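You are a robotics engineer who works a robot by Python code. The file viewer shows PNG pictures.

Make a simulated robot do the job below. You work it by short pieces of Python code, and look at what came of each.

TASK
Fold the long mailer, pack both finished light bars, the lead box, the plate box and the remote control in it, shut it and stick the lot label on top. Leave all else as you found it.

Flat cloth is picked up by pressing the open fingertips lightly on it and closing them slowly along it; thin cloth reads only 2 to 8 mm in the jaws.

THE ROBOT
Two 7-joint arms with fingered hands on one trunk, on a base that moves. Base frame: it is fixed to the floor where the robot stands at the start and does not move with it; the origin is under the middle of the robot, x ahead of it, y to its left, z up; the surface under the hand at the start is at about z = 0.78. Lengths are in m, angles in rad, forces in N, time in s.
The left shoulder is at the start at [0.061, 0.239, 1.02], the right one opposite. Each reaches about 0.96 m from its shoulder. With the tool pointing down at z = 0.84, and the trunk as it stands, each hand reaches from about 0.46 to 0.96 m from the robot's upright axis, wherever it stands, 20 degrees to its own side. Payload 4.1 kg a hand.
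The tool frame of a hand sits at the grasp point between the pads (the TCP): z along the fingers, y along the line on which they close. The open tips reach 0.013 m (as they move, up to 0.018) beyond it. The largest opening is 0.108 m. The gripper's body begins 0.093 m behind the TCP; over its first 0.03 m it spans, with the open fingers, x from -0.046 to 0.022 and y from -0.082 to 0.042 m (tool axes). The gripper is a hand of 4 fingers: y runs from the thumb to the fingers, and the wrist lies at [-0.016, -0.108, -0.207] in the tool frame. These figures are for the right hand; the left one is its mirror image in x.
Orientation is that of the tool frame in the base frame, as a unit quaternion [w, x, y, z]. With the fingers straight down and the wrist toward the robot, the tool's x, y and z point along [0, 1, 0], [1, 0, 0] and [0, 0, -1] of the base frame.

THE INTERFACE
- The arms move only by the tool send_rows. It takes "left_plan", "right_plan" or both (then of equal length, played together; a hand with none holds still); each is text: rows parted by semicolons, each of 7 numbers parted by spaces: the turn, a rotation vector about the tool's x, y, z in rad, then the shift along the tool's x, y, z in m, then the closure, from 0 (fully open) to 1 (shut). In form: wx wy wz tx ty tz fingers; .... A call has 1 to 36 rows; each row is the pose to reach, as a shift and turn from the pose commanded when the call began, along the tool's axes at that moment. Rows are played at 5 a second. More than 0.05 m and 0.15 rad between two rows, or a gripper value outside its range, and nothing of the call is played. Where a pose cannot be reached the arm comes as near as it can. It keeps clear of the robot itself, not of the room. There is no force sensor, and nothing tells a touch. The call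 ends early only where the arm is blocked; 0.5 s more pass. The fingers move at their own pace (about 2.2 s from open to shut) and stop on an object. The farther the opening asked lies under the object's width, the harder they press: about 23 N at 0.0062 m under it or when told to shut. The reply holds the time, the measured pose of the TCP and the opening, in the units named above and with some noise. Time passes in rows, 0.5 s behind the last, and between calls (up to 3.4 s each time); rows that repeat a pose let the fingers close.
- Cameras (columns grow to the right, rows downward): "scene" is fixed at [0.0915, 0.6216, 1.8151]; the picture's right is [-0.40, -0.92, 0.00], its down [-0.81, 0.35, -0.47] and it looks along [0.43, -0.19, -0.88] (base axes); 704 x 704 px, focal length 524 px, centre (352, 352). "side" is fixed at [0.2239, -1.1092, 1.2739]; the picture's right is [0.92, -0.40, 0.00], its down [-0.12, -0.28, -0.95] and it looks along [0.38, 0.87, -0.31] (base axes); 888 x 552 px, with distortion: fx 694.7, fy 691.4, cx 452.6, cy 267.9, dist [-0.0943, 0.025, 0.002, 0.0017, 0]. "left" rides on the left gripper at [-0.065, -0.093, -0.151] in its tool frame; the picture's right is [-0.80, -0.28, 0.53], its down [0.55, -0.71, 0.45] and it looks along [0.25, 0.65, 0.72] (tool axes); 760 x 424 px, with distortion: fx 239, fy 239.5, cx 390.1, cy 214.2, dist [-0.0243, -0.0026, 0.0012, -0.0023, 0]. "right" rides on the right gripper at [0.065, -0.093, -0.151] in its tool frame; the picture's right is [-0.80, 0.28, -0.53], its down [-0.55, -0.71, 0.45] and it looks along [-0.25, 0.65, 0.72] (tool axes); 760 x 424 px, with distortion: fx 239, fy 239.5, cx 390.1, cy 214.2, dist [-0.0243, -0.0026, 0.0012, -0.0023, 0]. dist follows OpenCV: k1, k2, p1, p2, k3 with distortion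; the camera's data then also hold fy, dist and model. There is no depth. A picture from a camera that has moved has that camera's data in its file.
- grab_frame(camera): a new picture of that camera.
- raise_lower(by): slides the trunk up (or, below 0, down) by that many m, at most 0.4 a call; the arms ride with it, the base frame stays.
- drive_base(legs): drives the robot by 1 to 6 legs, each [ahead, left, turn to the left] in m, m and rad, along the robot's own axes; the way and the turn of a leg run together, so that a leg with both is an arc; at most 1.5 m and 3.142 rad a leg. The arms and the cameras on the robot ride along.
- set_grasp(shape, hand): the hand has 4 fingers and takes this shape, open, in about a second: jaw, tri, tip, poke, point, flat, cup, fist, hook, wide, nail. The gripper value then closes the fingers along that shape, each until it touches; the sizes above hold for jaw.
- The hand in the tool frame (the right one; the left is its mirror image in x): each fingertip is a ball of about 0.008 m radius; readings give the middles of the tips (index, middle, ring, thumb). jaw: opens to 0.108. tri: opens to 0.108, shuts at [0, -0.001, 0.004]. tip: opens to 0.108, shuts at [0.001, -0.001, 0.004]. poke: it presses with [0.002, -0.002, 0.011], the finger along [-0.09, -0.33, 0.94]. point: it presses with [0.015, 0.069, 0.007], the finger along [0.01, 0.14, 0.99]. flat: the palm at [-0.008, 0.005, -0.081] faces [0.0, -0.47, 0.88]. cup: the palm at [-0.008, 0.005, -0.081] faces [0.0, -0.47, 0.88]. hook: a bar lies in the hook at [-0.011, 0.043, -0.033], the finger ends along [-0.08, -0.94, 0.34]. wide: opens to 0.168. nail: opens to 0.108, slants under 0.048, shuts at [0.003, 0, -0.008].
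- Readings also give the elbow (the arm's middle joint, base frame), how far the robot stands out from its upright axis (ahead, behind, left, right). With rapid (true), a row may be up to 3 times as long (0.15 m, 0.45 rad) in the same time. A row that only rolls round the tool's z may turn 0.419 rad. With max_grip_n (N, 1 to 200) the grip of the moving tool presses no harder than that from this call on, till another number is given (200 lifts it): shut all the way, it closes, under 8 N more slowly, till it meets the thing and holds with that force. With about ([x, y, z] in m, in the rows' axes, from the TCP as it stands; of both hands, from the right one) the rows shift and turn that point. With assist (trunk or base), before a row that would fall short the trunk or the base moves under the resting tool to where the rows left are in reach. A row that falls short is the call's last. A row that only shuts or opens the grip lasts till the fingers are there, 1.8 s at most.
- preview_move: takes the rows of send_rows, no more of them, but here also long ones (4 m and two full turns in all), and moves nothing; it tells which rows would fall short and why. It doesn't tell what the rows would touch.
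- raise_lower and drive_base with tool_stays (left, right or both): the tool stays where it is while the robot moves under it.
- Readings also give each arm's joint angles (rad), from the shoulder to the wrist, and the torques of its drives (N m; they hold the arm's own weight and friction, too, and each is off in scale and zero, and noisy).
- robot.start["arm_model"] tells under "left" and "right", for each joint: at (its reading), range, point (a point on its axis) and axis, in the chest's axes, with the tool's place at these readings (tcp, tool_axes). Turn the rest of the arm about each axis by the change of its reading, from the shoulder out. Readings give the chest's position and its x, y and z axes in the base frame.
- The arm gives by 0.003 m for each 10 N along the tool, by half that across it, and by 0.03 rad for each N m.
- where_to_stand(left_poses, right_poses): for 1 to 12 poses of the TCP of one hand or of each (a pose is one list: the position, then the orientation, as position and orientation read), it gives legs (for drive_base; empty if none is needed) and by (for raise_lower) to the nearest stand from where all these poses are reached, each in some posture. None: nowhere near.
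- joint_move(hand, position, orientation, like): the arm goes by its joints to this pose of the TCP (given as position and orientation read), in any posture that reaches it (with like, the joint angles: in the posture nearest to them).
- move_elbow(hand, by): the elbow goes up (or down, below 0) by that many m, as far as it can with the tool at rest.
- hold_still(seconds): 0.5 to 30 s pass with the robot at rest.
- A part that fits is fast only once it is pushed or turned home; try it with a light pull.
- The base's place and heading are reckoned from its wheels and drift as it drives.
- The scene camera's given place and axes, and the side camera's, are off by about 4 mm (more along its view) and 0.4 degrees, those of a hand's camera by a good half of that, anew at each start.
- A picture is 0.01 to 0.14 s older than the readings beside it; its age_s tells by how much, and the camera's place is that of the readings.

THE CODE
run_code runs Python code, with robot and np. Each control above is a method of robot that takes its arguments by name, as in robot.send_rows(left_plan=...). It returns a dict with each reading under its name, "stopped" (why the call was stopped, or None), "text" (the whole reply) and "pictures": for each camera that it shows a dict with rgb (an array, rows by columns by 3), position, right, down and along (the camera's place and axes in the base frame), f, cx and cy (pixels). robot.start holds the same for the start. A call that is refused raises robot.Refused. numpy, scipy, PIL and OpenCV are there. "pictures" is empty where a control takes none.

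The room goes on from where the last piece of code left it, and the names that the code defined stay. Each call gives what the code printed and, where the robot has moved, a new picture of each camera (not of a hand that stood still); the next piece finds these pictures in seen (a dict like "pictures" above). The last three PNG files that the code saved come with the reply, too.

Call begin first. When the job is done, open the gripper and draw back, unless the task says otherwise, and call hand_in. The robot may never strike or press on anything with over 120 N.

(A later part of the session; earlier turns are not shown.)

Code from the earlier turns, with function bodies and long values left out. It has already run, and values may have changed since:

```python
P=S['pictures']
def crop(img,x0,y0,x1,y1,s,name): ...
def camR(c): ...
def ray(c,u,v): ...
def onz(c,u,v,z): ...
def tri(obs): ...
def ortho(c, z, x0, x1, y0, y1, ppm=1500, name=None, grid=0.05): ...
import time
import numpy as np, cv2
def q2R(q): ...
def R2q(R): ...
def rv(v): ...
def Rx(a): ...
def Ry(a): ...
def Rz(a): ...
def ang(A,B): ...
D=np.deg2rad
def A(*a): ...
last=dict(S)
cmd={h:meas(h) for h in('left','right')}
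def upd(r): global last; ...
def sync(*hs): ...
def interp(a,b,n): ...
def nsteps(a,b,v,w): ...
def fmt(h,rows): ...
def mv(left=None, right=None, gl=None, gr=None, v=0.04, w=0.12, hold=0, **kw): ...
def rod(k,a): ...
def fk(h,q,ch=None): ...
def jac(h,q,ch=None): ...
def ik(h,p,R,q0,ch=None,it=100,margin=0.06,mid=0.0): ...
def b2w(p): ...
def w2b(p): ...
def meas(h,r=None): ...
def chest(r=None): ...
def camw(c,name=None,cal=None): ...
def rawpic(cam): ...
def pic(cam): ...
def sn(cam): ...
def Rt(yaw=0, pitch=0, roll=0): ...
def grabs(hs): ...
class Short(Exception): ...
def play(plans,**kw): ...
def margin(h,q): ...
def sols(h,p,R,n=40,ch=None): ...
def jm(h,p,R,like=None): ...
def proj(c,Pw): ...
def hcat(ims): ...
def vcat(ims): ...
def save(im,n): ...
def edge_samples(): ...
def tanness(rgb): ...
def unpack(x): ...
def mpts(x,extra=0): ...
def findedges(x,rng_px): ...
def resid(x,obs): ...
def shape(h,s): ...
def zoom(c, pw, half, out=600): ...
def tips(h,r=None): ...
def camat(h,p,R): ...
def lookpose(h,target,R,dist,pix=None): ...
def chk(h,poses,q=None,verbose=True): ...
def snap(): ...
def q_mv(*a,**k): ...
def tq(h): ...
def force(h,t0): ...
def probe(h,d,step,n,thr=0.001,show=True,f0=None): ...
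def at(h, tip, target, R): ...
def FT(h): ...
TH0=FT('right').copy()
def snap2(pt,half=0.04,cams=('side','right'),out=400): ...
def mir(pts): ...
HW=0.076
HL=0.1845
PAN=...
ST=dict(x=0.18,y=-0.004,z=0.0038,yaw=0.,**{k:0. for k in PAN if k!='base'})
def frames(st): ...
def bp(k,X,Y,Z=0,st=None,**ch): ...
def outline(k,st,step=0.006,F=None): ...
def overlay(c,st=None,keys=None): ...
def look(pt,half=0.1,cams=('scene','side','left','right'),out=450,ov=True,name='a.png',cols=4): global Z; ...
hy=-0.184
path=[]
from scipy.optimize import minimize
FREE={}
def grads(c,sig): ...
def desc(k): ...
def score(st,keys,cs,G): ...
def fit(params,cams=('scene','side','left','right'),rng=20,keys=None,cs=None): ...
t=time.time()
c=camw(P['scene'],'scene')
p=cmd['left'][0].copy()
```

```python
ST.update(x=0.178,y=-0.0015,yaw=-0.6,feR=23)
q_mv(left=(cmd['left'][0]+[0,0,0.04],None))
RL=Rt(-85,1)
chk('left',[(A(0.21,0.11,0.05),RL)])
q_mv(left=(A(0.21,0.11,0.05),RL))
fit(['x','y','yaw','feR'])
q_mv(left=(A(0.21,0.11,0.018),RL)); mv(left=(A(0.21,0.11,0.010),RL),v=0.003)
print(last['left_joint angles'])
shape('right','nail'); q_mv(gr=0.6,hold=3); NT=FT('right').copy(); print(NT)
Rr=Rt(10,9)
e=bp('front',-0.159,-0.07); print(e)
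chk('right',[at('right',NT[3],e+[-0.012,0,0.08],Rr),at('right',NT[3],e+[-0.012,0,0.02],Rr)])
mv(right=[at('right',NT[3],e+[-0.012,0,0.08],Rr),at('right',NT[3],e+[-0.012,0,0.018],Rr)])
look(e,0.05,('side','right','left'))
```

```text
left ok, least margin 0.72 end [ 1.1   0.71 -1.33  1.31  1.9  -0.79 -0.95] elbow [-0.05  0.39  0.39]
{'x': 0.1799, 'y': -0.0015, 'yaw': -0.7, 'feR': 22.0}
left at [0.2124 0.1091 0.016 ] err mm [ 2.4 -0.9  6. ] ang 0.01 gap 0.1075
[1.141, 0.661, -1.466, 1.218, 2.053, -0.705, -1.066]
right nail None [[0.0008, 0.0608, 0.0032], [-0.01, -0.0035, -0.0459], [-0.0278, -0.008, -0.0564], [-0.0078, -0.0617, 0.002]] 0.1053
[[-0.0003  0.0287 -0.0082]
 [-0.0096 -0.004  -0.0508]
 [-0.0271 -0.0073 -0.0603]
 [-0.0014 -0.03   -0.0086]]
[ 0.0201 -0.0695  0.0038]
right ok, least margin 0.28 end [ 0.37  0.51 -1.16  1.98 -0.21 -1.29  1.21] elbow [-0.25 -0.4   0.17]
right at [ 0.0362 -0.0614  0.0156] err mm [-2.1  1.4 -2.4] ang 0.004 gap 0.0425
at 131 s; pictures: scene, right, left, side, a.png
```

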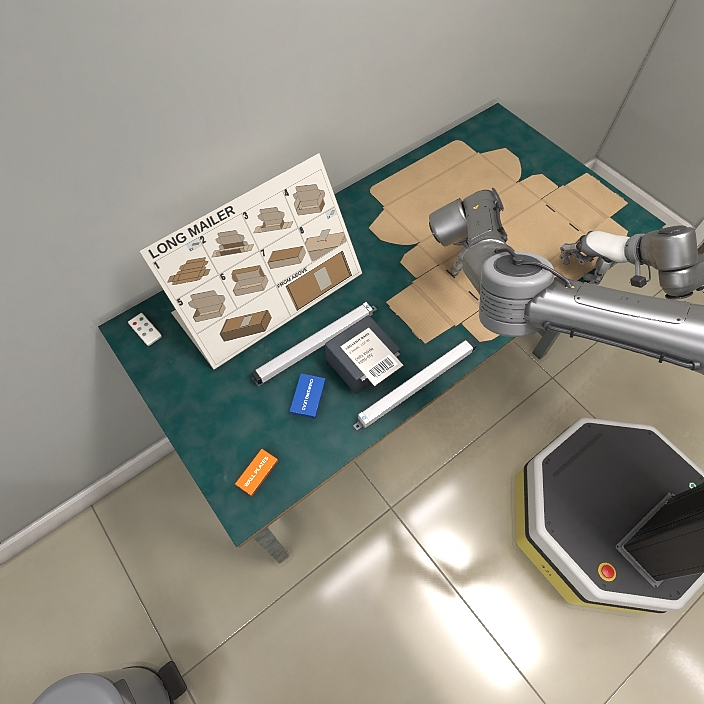

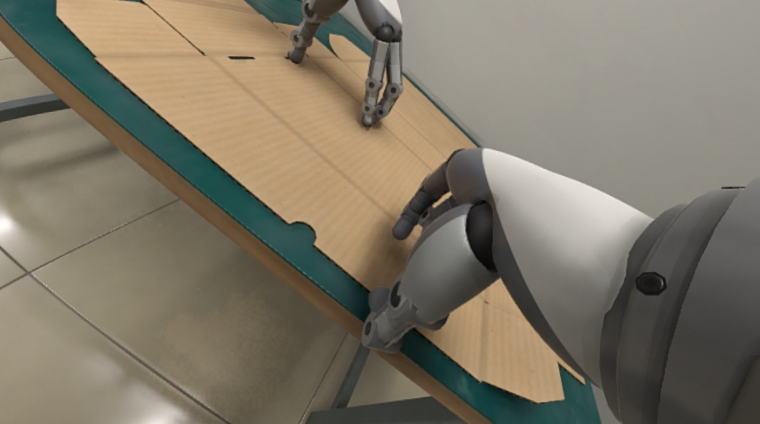

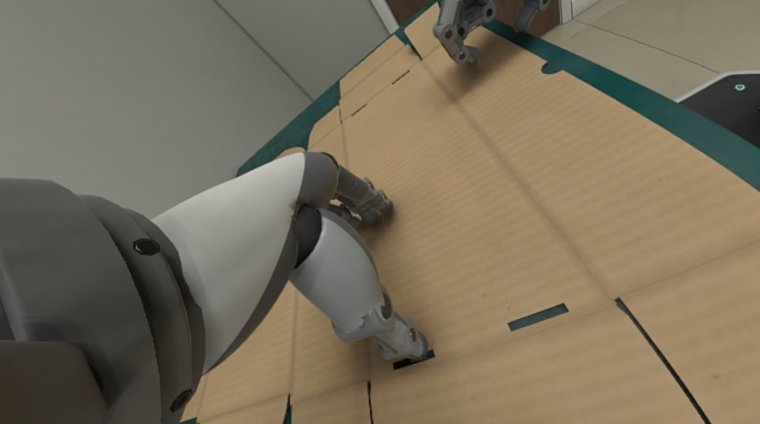

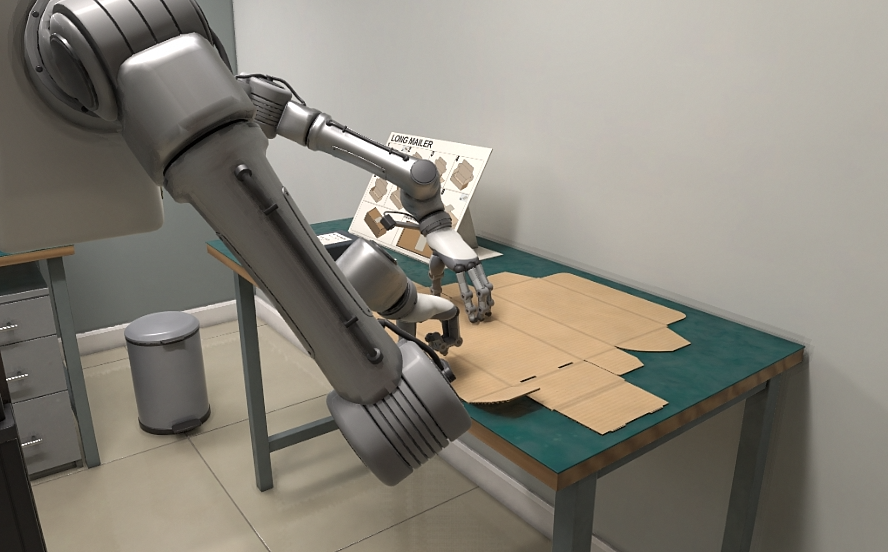

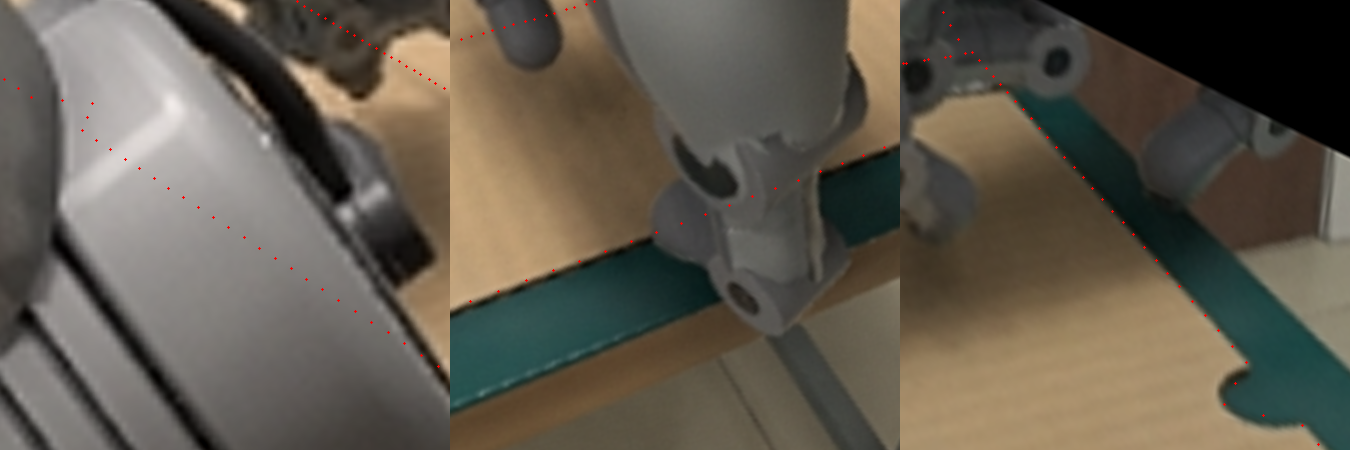

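```python
def rep(h,i,N):
    print('tip',tips(h)[i],'cmd',cmd[h][0]+cmd[h][1]@N[i],'defl',np.round((FT(h)-N)[i]@cmd[h][1].T*1000,1))
q_mv(right=at('right',NT[3],(e[0]-0.009,e[1],0.015),Rr))
q_mv(right=at('right',NT[3],(e[0]-0.009,e[1],0.0085),Rr),v=0.003); rep('right',3,NT)
ims=[snap2(e,0.035,('left',))[0]]
q_mv(right=at('right',NT[3],(e[0]+0.002,e[1],0.0085),Rr),v=0.003); rep('right',3,NT)
ims+=snap2(e,0.035,('left',))
def nailarc(k,X,Y,angs,inw,R,N,i,h,pre=0.002):
    out=[]
    for a in angs:
        p=bp(k,X,Y,**{k:a}); out.append(at(h,N[i],p+A(0,0,0.0065)+np.asarray(inw)*pre,R))
    return out
q_mv(right=nailarc('front',-0.159,-0.07,(5,10,15,20),(1,0,0),Rr,NT,3,'right',0.001),v=0.004); rep('right',3,NT)
ims+=snap2(e+[0,0,0.02],0.035,('left',))
save(hcat(ims),'a.png')
```

```text
tip [ 0.0103 -0.0693  0.0101] cmd [ 0.0111 -0.0695  0.0085] defl [0. 0. 0.]
tip [ 0.0137 -0.07    0.0122] cmd [ 0.0221 -0.0695  0.0085] defl [-4.6 -1.5 -1. ]
tip [ 0.0256 -0.0682  0.0383] cmd [ 0.0261 -0.0696  0.0387] defl [0.2 0.3 0.3]
at 139 s; pictures: scene, right, side, a.png
```

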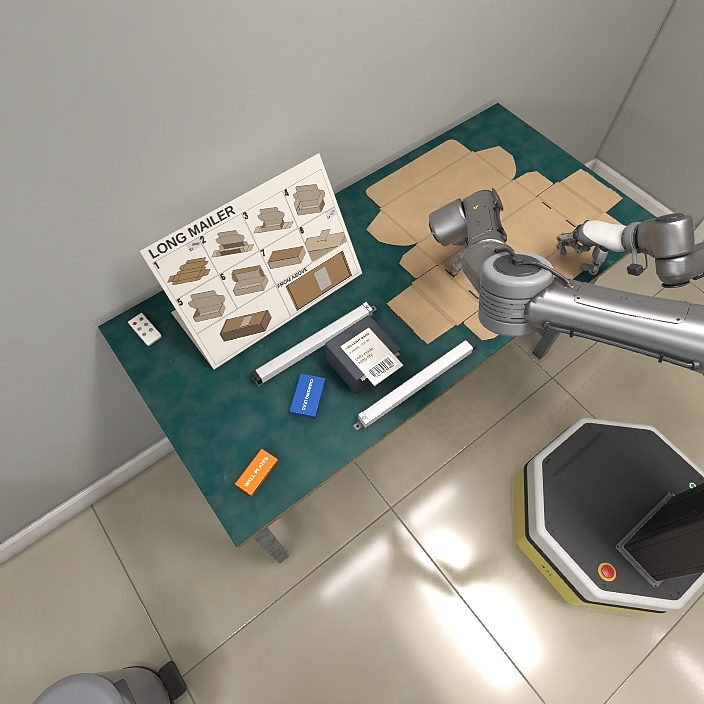

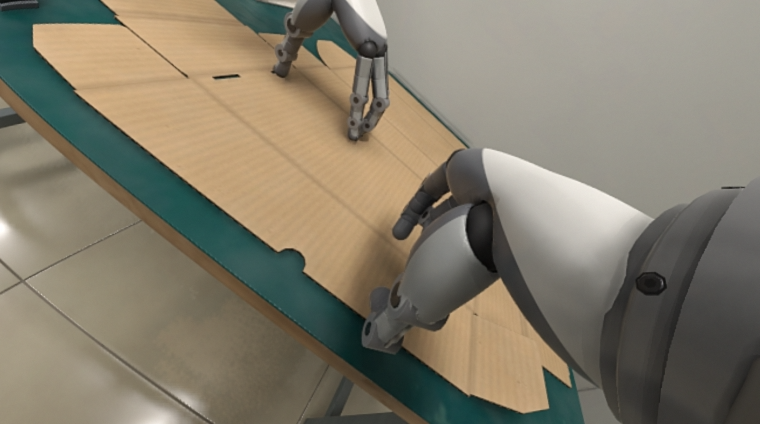

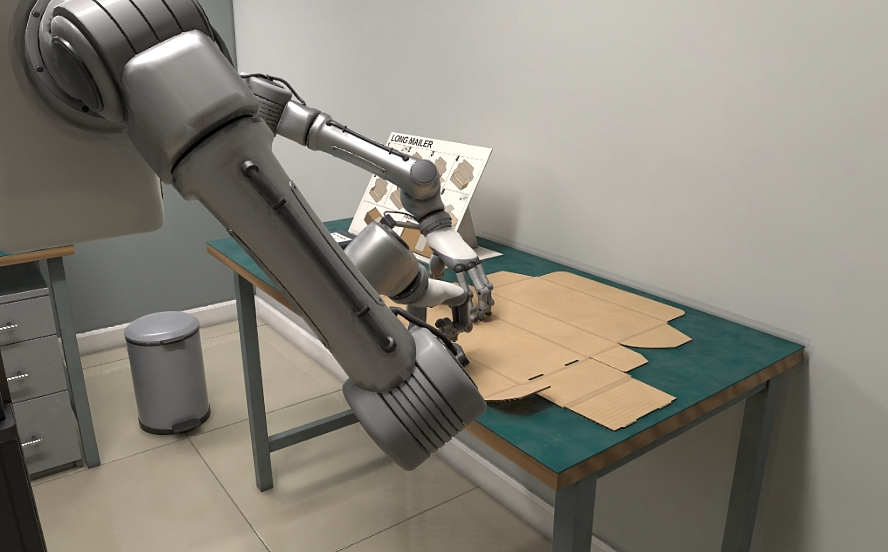

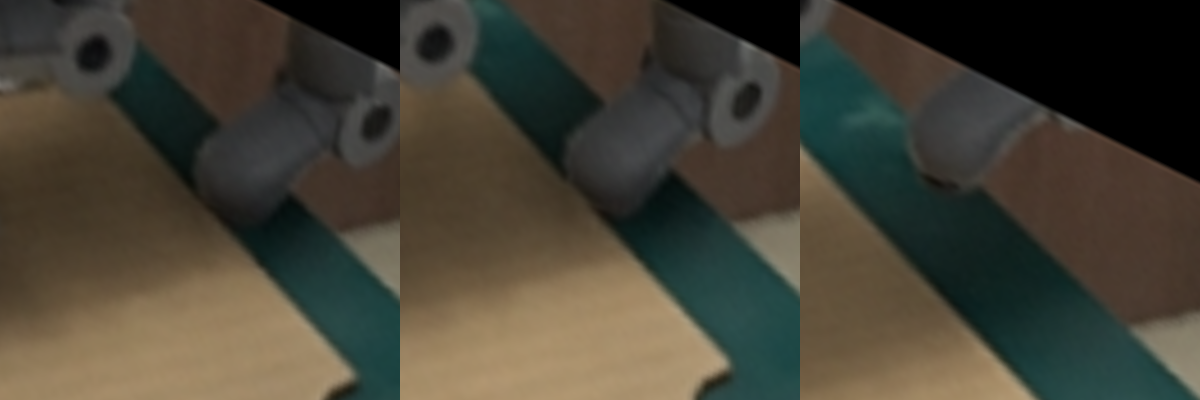

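```python
q_mv(right=[(cmd['right'][0]+[-0.02,0,0.08],None),(A(0.08,-0.42,0.16),Rt(45,10))],left=[(cmd['left'][0]+[0,0,0.05],None),(A(0.17,0.10,0.07),Rt(-45,0))])
ST['yaw']=2; ST['x']=0.186
fit(['x','y','yaw','feR'])
shape('left','flat'); q_mv(left=cmd['left'],hold=3); FL=FT('left').copy(); print(FL)
RLf=Rt(-45,0,-5)
print(FL@RLf.T)
q_mv(left=at('left',FL[1],(0.22,0.0,0.022),RLf))
probe('left',(0,0,-1),0.002,9,thr=0.005)
```

```text
{'x': 0.1857, 'y': -0.0028, 'yaw': 1.2, 'feR': 23.0}
left flat None [[-0.0125, 0.1009, -0.0227], [0.011, 0.1091, -0.0154], [0.0352, 0.1027, -0.0234], [-0.0131, 0.0507, -0.0258]] 0.1037
[[-0.0114  0.1043 -0.0265]
 [ 0.0112  0.1136 -0.0206]
 [ 0.0365  0.1071 -0.0255]
 [-0.0141  0.0532 -0.0292]]
[[ 0.0674 -0.0801  0.0274]
 [ 0.0895 -0.0712  0.0195]
 [ 0.103  -0.0484  0.0222]
 [ 0.0295 -0.0458  0.0303]]
cmd [0.1305 0.0712 0.0005] err [-0.1 -1.8  0.4] defl [0. 0. 0. 0.] tipz [28.7 20.9 23.9 31.4] F [-0.4  1.2  1.3]
cmd [ 0.1305  0.0712 -0.0015] err [-0.  -0.6  0.4] defl [0. 0. 0. 0.] tipz [26.7 18.9 21.9 29.4] F [-1.1  1.5  1.4]
cmd [ 0.1305  0.0712 -0.0035] err [-0.5  0.   0. ] defl [0. 0. 0. 0.] tipz [24.3 16.5 19.5 27. ] F [-0.4  1.2  1.3]
cmd [ 0.1305  0.0712 -0.0055] err [1.4 0.3 0.6] defl [0. 0. 0. 0.] tipz [23.  15.2 18.3 25.6] F [-0.8  1.4  2.2]
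cmd [ 0.1305  0.0712 -0.0075] err [ 0.5 -0.3  0.4] defl [0. 0. 0. 0.] tipz [20.8 13.  16.1 23.4] F [0.8 0.8 0.1]
cmd [ 0.1305  0.0712 -0.0095] err [0.8 0.9 1.1] defl [0.  1.7 0.  0. ] tipz [19.4 11.9 14.6 22.1] F [-0.4  1.3  1.8]
cmd [ 0.1305  0.0712 -0.0115] err [ 0.3 -0.9  2.2] defl [0.  2.8 0.  0. ] tipz [18.8 12.8 14.  21.4] F [-0.1  0.9  2.1]
cmd [ 0.1305  0.0712 -0.0135] err [ 3.1 -1.8  0.9] defl [0.  1.9 0.  0. ] tipz [16.2  9.5 11.5 18.4] F [-1.8  2.8  5.6]
cmd [ 0.1305  0.0712 -0.0155] err [ 0.7 -0.6  2.3] defl [0.  2.8 0.  0. ] tipz [16.   9.3 11.4 18. ] F [-0.1  1.4  5.2]
at 153 s; pictures: scene, right, left, side
```

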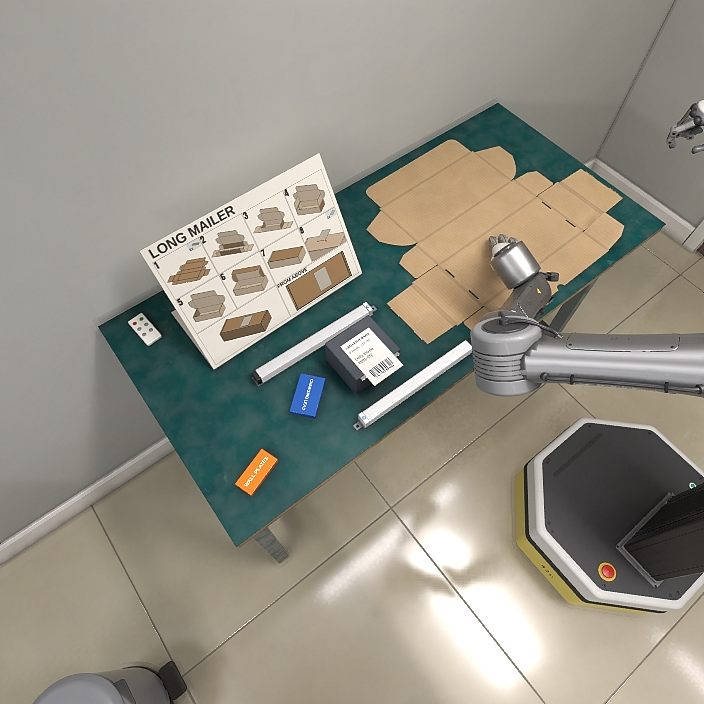

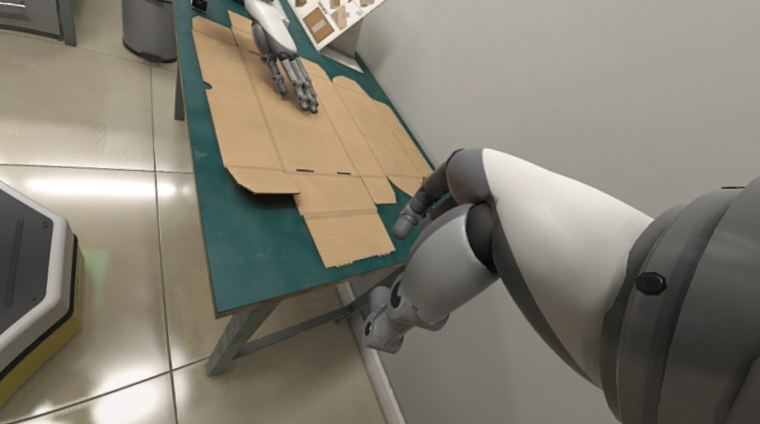

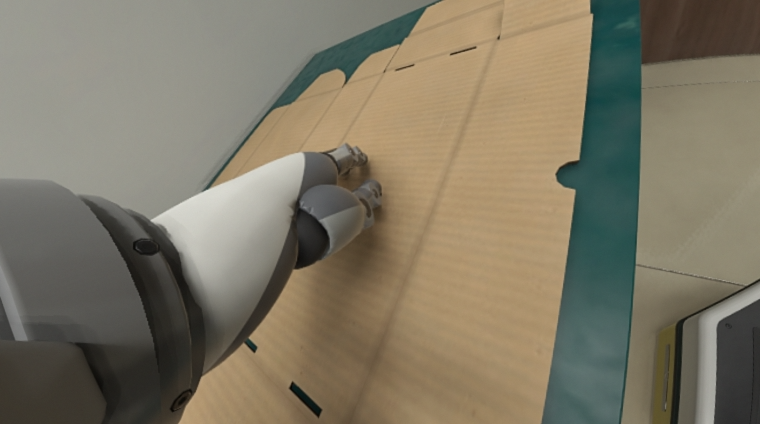

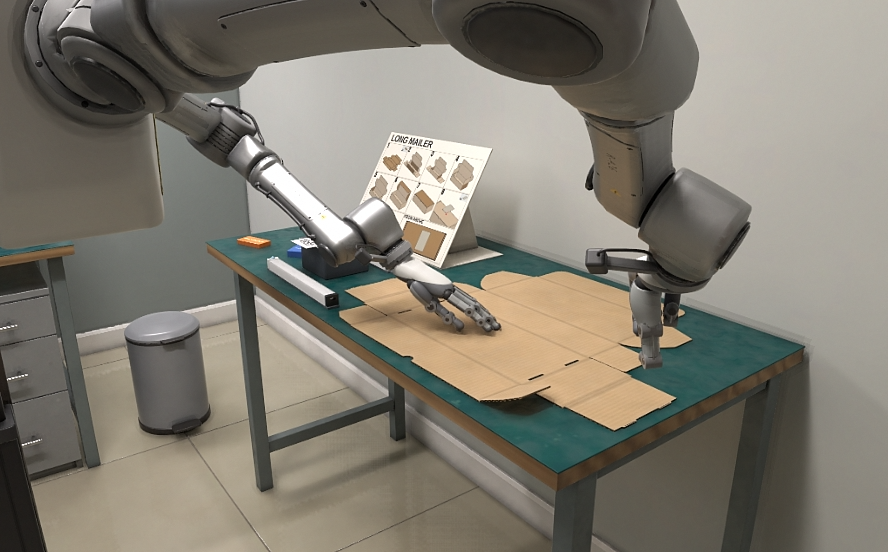

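```python
p=cmd['left'][0].copy(); p[2]-=0.002
mv(left=[(p,None),(p+[-0.005,-0.04,0],None)],v=0.005)
def fitpose(guesses,keys=None,cams=('scene','side','left','right')):
    cs=[pic(c) for c in cams]; G=[grads(c,3) for c in cs]
    best=max(guesses,key=lambda g:score({**ST,**g},keys or list(PAN),cs,G)); ST.update(best)
    fit(['x','y','yaw'],cs=cs,keys=keys)
x0,y0=ST['x'],ST['y']
fitpose([dict(x=x0-0.005*f,y=y0-0.04*f,yaw=ST['yaw']+d) for f in np.linspace(0,1,9) for d in(-3,-1.5,0,1.5,3)])
```

```text
left at [ 0.1282  0.0323 -0.0137] err mm [2.7 1.1 3.8] ang 0.035 gap 0.1037
{'x': 0.1853, 'y': -0.0026, 'yaw': 1.2}
at 156 s; pictures: scene, left, side
```

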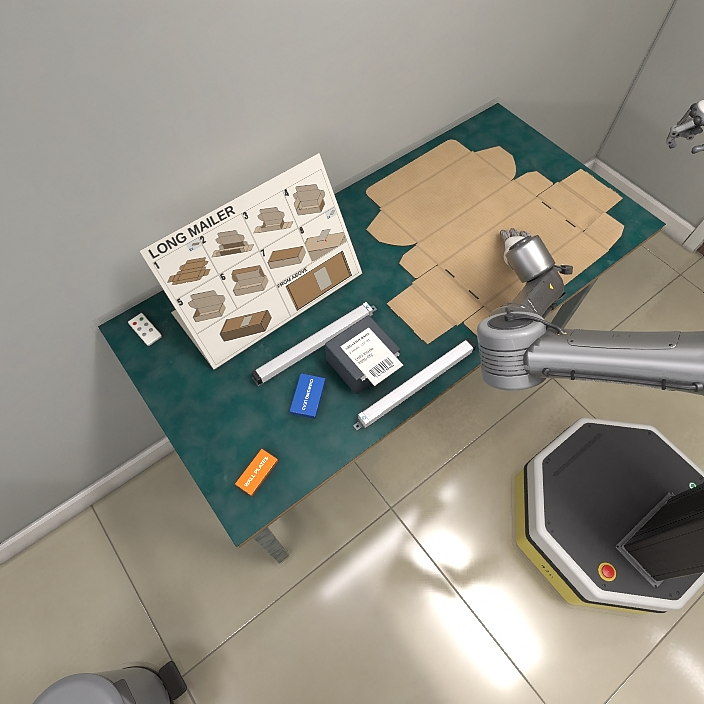

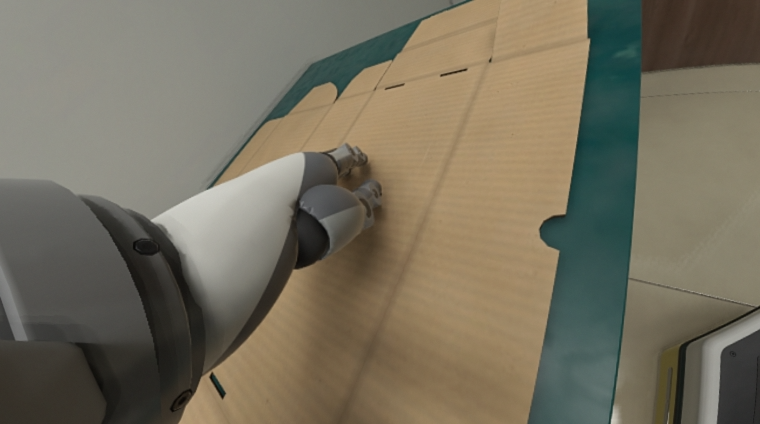

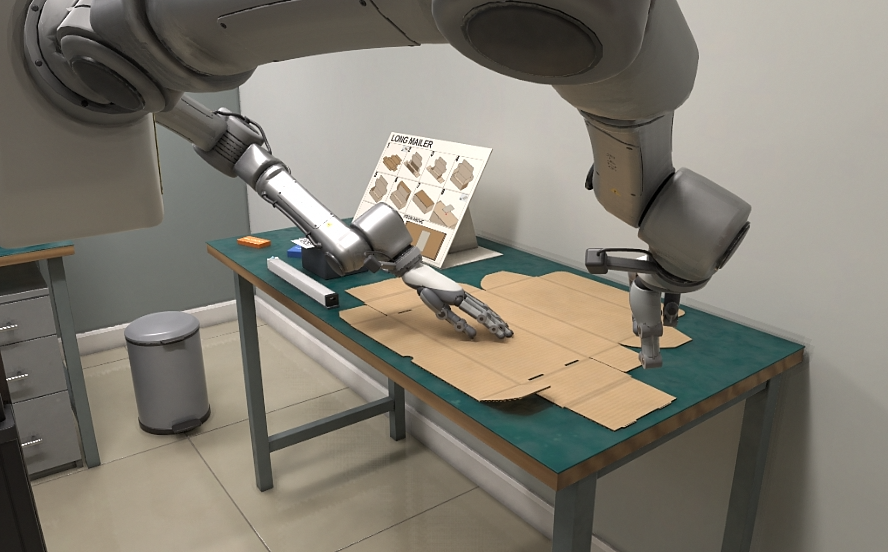

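```python
q_mv(left=(cmd['left'][0]+[0,0,0.07],None))
shape('left','poke'); shape('right','poke')
q_mv(left=(A(0.27,0.28,0.08),Rt(-5,5)),right=[(A(0.2,-0.36,0.13),Rt(10,5)),(A(0.27,-0.30,0.08),Rt(5,5))])
PK={h:FT(h)[0].copy() for h in('left','right')}; print(PK)
el=bp('inL',0.074,0.295); er=bp('inR',0.074,-0.295); print(el,er)
def both(pl,pr,Rl=Rt(-5,5),Rr=Rt(5,5),**k): q_mv(left=at('left',PK['left'],pl,Rl),right=at('right',PK['right'],pr,Rr),**k)
both((el[0]+0.018,el[1],0.02),(er[0]+0.018,er[1],0.02))
both((el[0]+0.018,el[1],0.008),(er[0]+0.018,er[1],0.008),v=0.004)
print(tips('left')[0],tips('right')[0])
both((el[0]+0.005,el[1],0.008),(el[0]+0.005,er[1],0.008),v=0.005)
both((0.221,el[1],0.008),(0.205,er[1],0.008),v=0.005)
print(tips('left')[0],tips('right')[0])
x0=ST['x']
fitpose([dict(x=x,yaw=d) for x in np.arange(0.125,0.19,0.005) for d in(-3,-1.5,0,1.5)])
```

```text
left poke None [[-0.0038, 0.0041, 0.0055], [0.01, -0.0023, -0.0492], [0.0268, -0.0073, -0.0572], [-0.0066, -0.0023, -0.0422]] 0.0006
right poke None [[0.0021, 0.0062, 0.0056], [-0.0095, -0.0036, -0.0479], [-0.0268, -0.0084, -0.053], [0.006, 0.0, -0.0396]] 0.0001
{'left': array([-0.0028,  0.0004,  0.0023]), 'right': array([0.0027, 0.    , 0.003 ])}
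[0.253  0.2939 0.0038] [ 0.2655 -0.296   0.0038]
[0.273  0.2946 0.0104] [ 0.2838 -0.2932  0.0099]
[0.2214 0.2943 0.0105] [ 0.2086 -0.2959  0.0102]
{'x': 0.1453, 'y': -0.0006, 'yaw': -1.1}
at 169 s; pictures: scene, right, left, side
```

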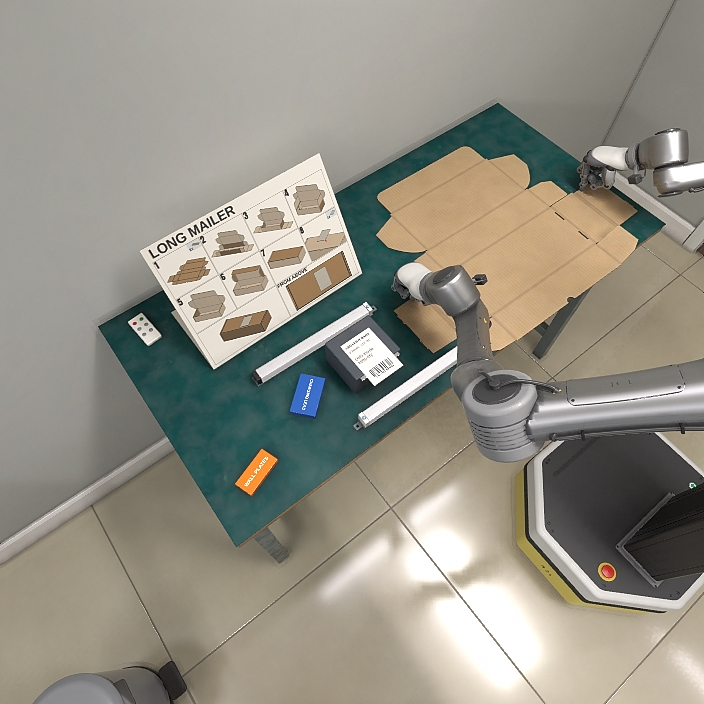

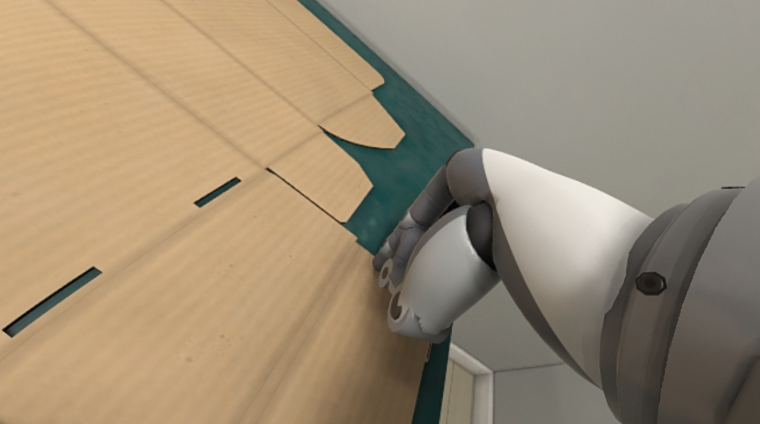

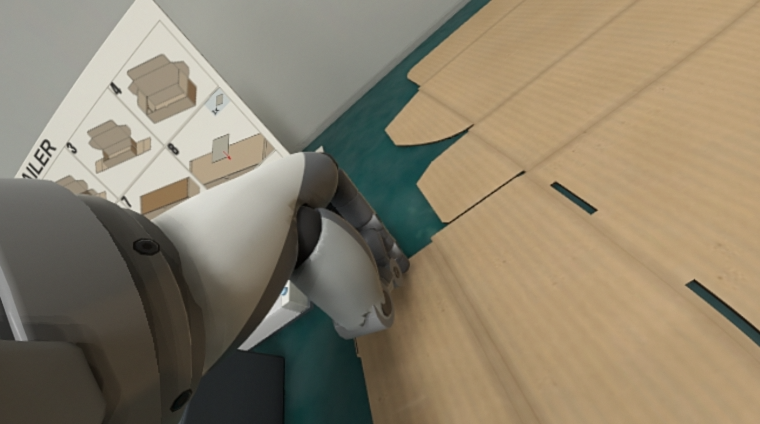

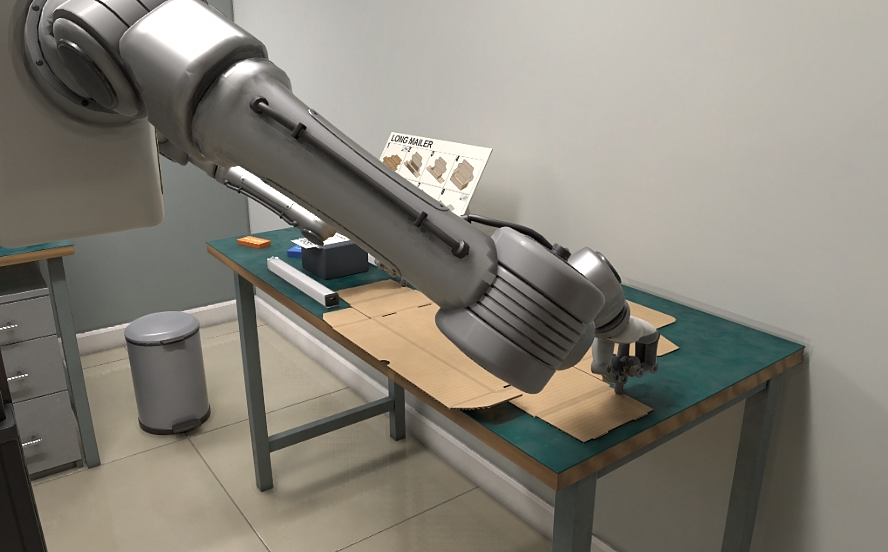

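```python
both((0.214,el[1],0.008),(0.198,er[1],0.008),v=0.004)
both((0.222,el[1],0.05),(0.206,er[1],0.05))
q_mv(left=(A(0.17,0.20,0.10),Rt(-40,0)),right=(A(0.12,-0.28,0.14),Rt(10,20)))
shape('left','jaw'); shape('right','jaw')
ST['x']-=0.007; fit(['x','y','yaw','feR'])
def elbow(h): return b2w(last[h+'_elbow'])
print(elbow('left'),elbow('right'))
pb=bp('base',0.012,0.095)
q_mv(left=(pb+[0,0,0.05],RL)); q_mv(left=(pb+[0,0,0.014],RL)); mv(left=(pb+[0,0,0.006],RL),v=0.003)
JT=FT('right').copy(); print(JT)
def fw(a,pitch,r=0.071,Y=-0.085,off=0.010): return at('right',JT[3],bp('front',-HW-r,Y,-off,front=a),Rt(10,pitch))
pre=[at('right',JT[3],(-0.06,-0.12,0.06),Rt(10,50)),at('right',JT[3],(-0.05,-0.085,-0.022),Rt(10,65)),at('right',JT[3],(-0.013,-0.085,-0.022),Rt(10,65))]
arc=[fw(a,np.interp(a,[0,30,90,120],[65,55,30,20])) for a in range(0,121,10)]
chk('right',pre+arc)
q_mv(right=pre[:2]); mv(right=pre[2],v=0.01)
print(tips('right')[3],elbow('right'))
```

```text
left jaw None [[-0.0082, 0.0576, 0.0051], [0.0094, 0.0537, 0.0036], [0.028, 0.0523, 0.0004], [0.0063, -0.0589, 0.0026]] 0.1017
right jaw None [[0.0073, 0.0548, 0.0054], [-0.0093, 0.0539, 0.004], [-0.0279, 0.0545, 0.0018], [-0.006, -0.0581, 0.0023]] 0.1002
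{'x': 0.1391, 'y': -0.0017, 'yaw': -1.1, 'feR': 22.0}
[-0.1189  0.5078  0.4578] [-0.2865 -0.5662  0.3252]
left at [0.1534 0.0927 0.0151] err mm [ 0.6 -0.4  5.3] ang 0.014 gap 0.1071
[[ 0.0088  0.0609  0.0044]
 [-0.0097  0.0612  0.0039]
 [-0.028   0.0625 -0.0001]
 [-0.0072 -0.061   0.0028]]
right ok, least margin 0.37 end [ 0.4   0.42 -0.92  1.86 -0.25 -1.13  1.04] elbow [-0.23 -0.37  0.18]
right at [ 0.0077 -0.0747  0.0344] err mm [-0.9 -0.8 -0.1] ang 0.003 gap 0.1051
[-0.0139 -0.0859 -0.0221] [-0.3757 -0.3955  0.1502]
at 184 s; pictures: scene, right, left, side
```

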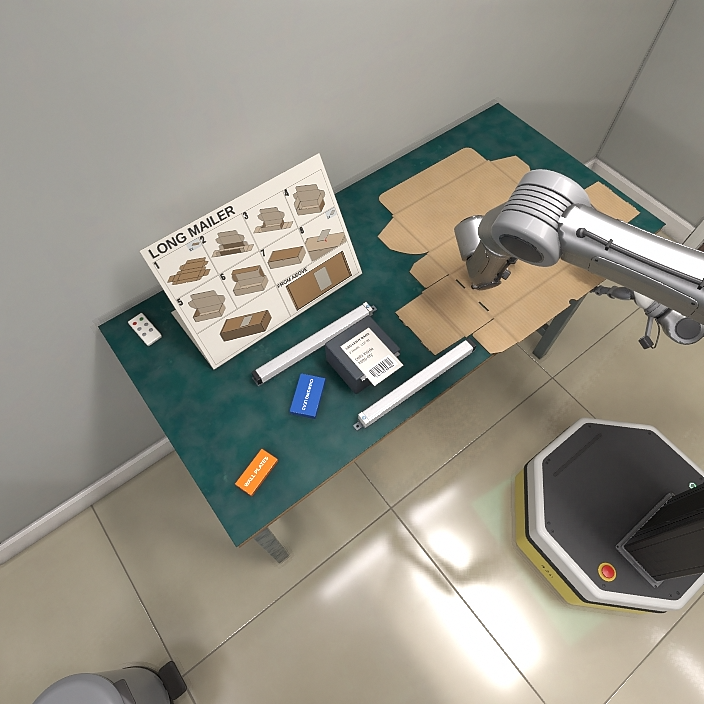

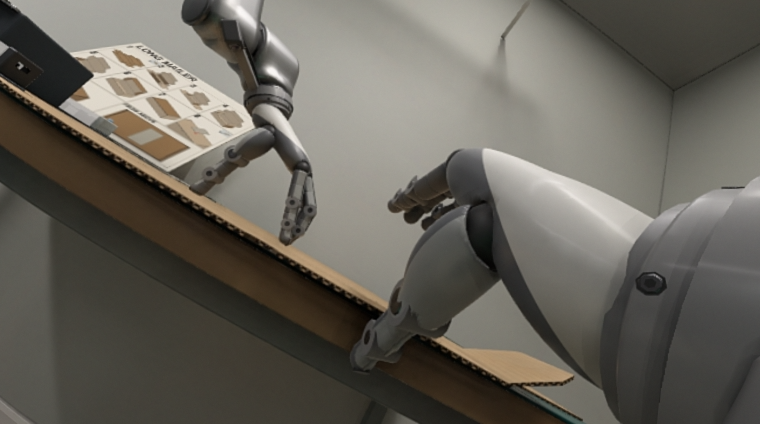

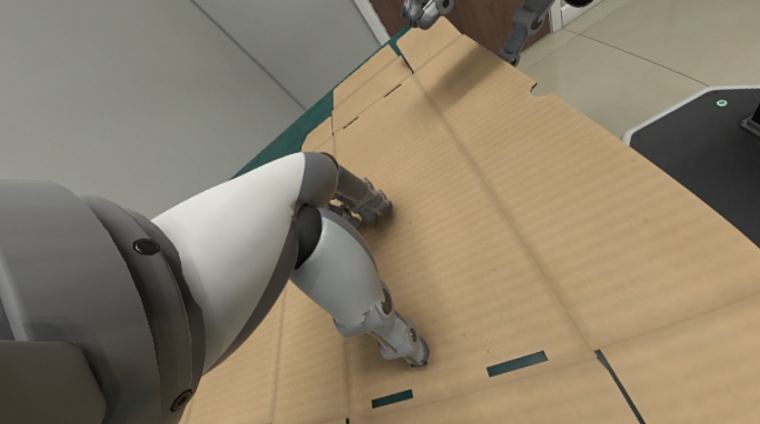

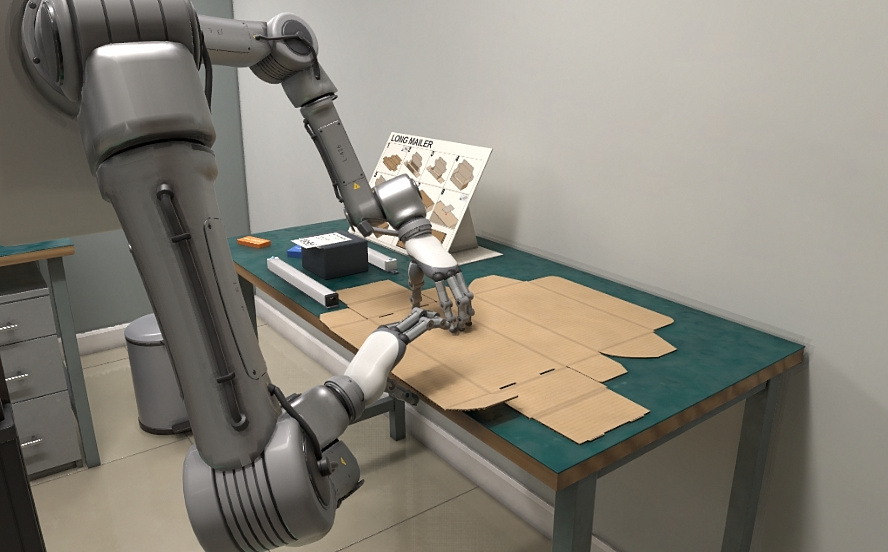

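```python
pf=lambda a:np.interp(a,[0,30,90,120],[65,55,30,20])
t0=tq('right')
q_mv(right=[fw(a,pf(a)) for a in range(0,41,10)],v=0.008); rep('right',3,JT); print(force('right',t0))
ST['front']=42; fit(['x','y','yaw','front'])
q_mv(right=[fw(a,pf(a)) for a in (50,60,70,80,87)],v=0.008); rep('right',3,JT); print(force('right',t0))
ST['front']=88; fit(['x','y','yaw','front','feR'],rng=12)
look(bp('base',-0.076,-0.05,0.03),0.2,('side','right','left'),name='a.png')
q_mv(right=[fw(a,pf(a),off=0.012) for a in (80,70,60,50,40)],v=0.008)
ST['front']=62; fit(['front','feR'],rng=20)
look(bp('base',-0.076,-0.05,0.03),0.2,('side','right','left'),name='b.png')
```

```text
tip [-0.0032 -0.0868  0.0411] cmd [ 0.0007 -0.0841  0.0418] defl [-2.1 -1.5  0.1]
[-4.9483 -6.4867 -4.1971]
{'x': 0.1392, 'y': -0.003, 'yaw': -0.4, 'front': 39.0}
tip [ 0.0472 -0.0885  0.0748] cmd [ 0.0489 -0.0874  0.0742] defl [-1.3 -0.2  1.4]
[-14.2075  -5.1603  -5.8745]
{'x': 0.1489, 'y': -0.002, 'yaw': 0.8, 'front': 76.0, 'feR': 23.0}
{'front': 42.0, 'feR': 22.0}
at 192 s; pictures: scene, right, side, a.png, b.png
```

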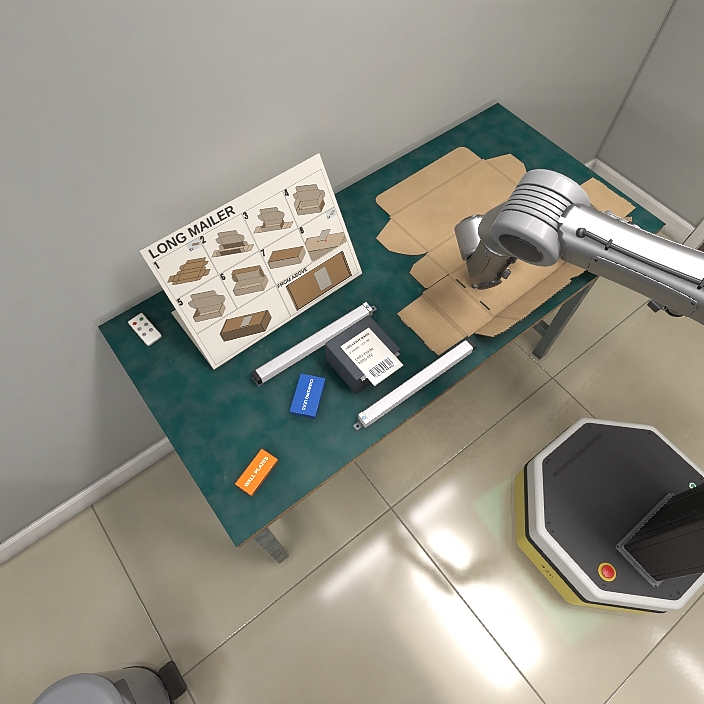

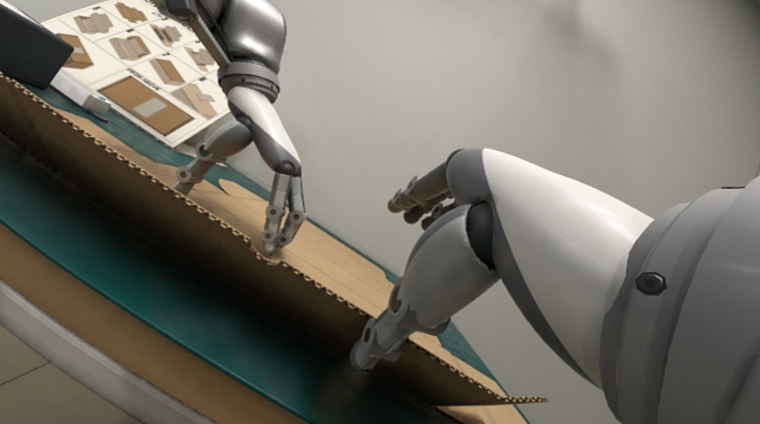

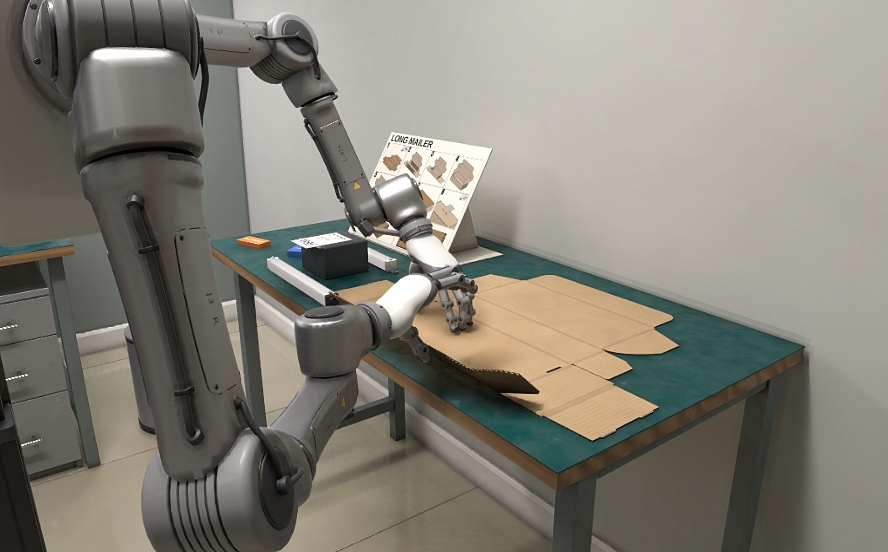

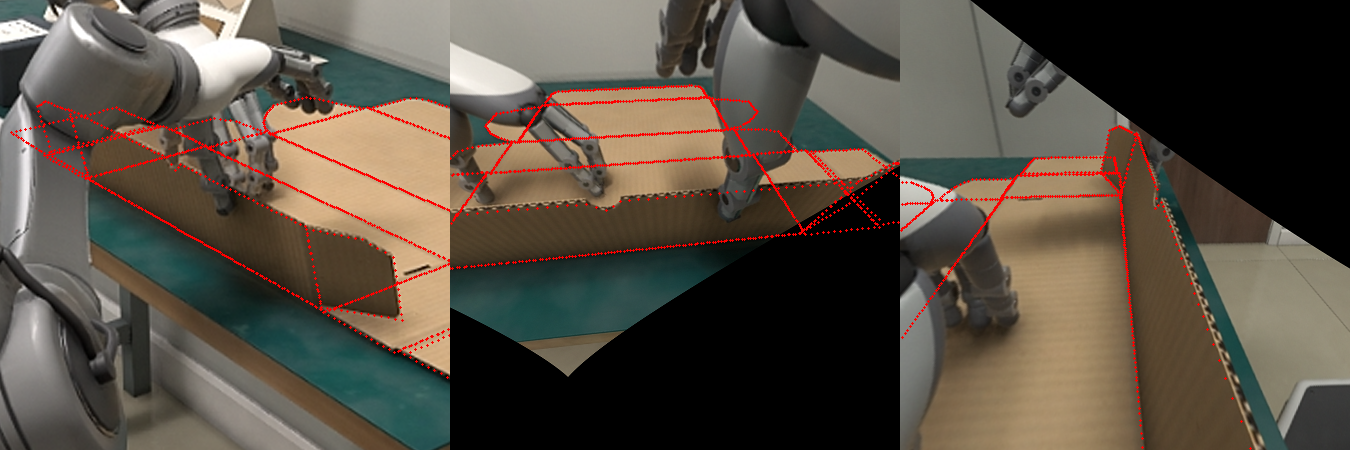

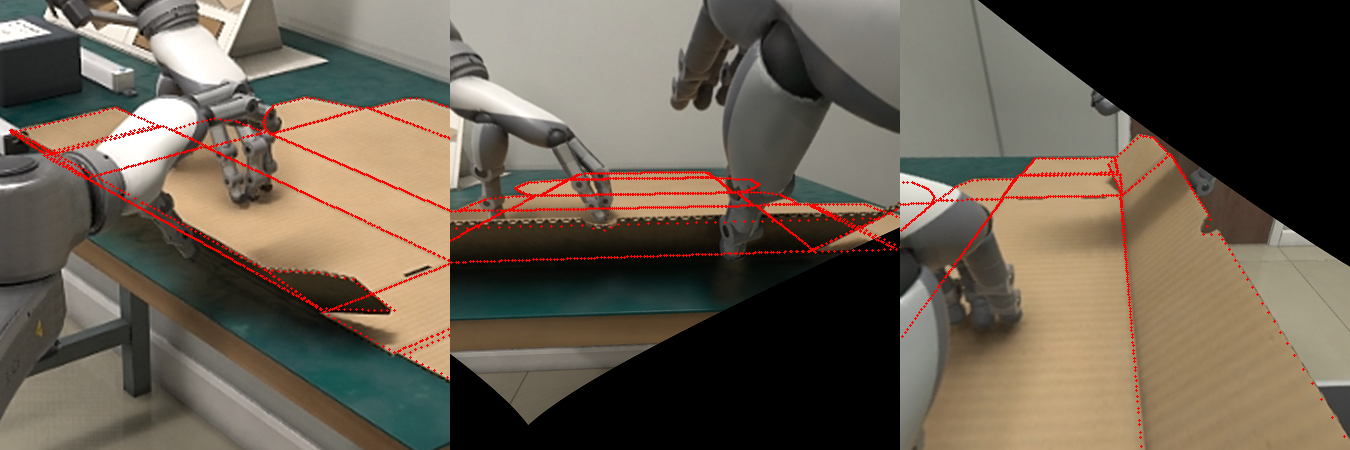

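```python
def away(a): return fw(a,pf(a),off=0.012)
q_mv(right=[away(30)],v=0.008); fit(['front'],rng=20)
mv(left=(cmd['left'][0]+[0,0,-0.005],None),v=0.003)
for hold in(0,30):
    q_mv(right=[fw(a,pf(a)) for a in (40,50,60,70,77)],v=0.01); rep('right',3,JT); t1=tq('right')
    ST['front']=77; fit(['x','y','yaw','front'],rng=10)
    if hold: upd(robot.hold_still(seconds=hold)); rep('right',3,JT); print(force('right',t1))
    q_mv(right=[away(a) for a in (70,60,50,40,30)],v=0.01)
    ST['front']=50; fit(['front'],rng=20)
upd(robot.hold_still(seconds=20)); fit(['front'],rng=10)
```

```text
{'front': 43.0}
left at [0.1553 0.0916 0.0164] err mm [ 2.5 -1.4 11.6] ang 0.012 gap 0.1015
tip [ 0.044  -0.0904  0.0711] cmd [ 0.0484 -0.0885  0.0707] defl [-2.6 -1.8 -0.1]
{'x': 0.1488, 'y': -0.0037, 'yaw': 0.9, 'front': 73.0}
{'front': 47.0}
tip [ 0.043  -0.0893  0.0691] cmd [ 0.0484 -0.0903  0.0707] defl [-3.2 -1.1 -0.5]
{'x': 0.1456, 'y': -0.0038, 'yaw': 0.9, 'front': 75.0}
tip [ 0.0462 -0.0885  0.0731] cmd [ 0.0484 -0.0903  0.0707] defl [-1.1  0.7  1.9]
[ 3.2039 -0.0126  2.0534]
{'front': 58.0}
{'front': 57.0}
at 253 s; pictures: scene, right, side
```

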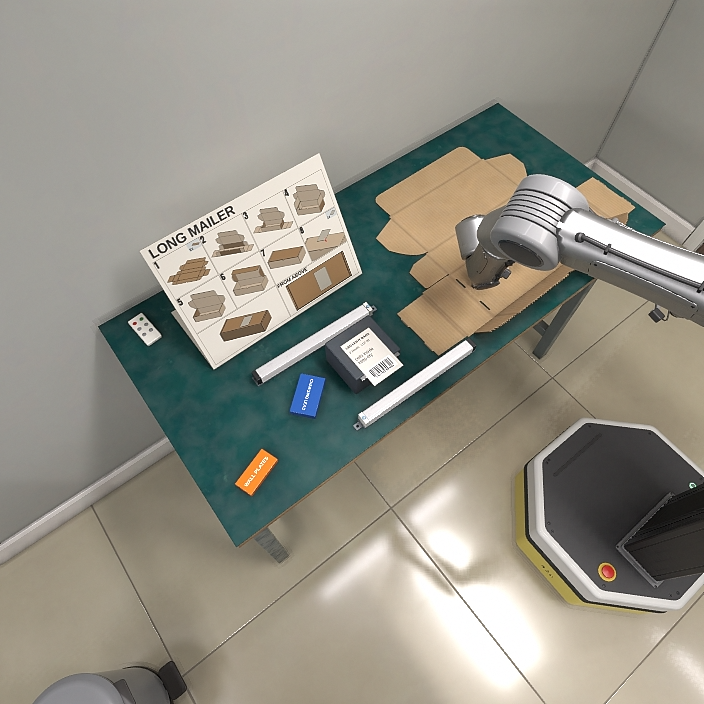

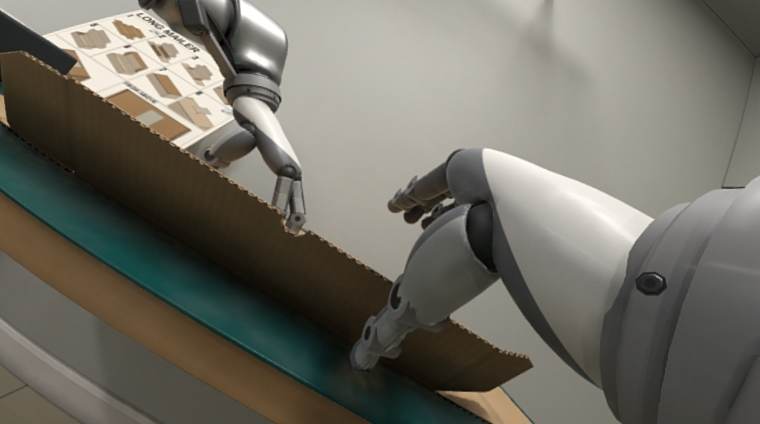

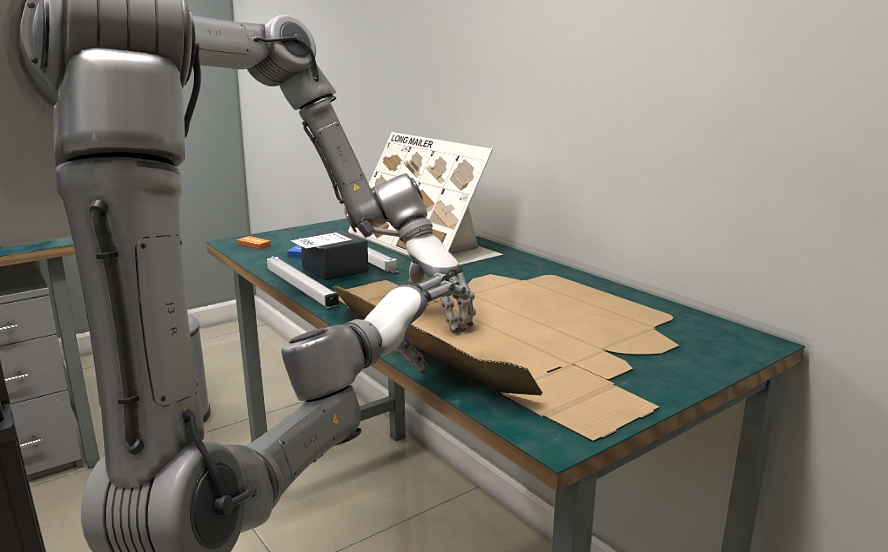

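```python
q_mv(right=[fw(a,pf(a)) for a in (50,60,70,80,92)],v=0.008); rep('right',3,JT)
ST['front']=90; fit(['x','y','yaw','front'],rng=10)
for i in range(3):
    t=time.time(); upd(robot.hold_still(seconds=30)); rep('right',3,JT); print(time.time()-t)
fit(['x','y','yaw','front','feR'],rng=6)
q_mv(right=[away(a) for a in (80,70,60,50)],v=0.01)
ST['front']=75; fit(['front','feR'],rng=15)
```

```text
tip [ 0.059  -0.0916  0.0767] cmd [ 0.0635 -0.0901  0.0751] defl [-1.9 -1.2  1.1]
{'x': 0.1455, 'y': -0.0037, 'yaw': 1.2, 'front': 90.0}
tip [ 0.0607 -0.0904  0.077 ] cmd [ 0.0635 -0.0901  0.0751] defl [-1.3 -0.3  1.5]
43.2192063331604
tip [ 0.0607 -0.0905  0.0771] cmd [ 0.0635 -0.0901  0.0751] defl [-1.3 -0.3  1.5]
39.95252346992493
tip [ 0.0608 -0.0904  0.0772] cmd [ 0.0635 -0.0901  0.0751] defl [-1.3 -0.3  1.5]
46.42529249191284
{'x': 0.1475, 'y': -0.0037, 'yaw': 0.9, 'front': 89.0, 'feR': 23.0}
{'front': 67.0, 'feR': 22.0}
at 349 s; pictures: scene, right, side
```

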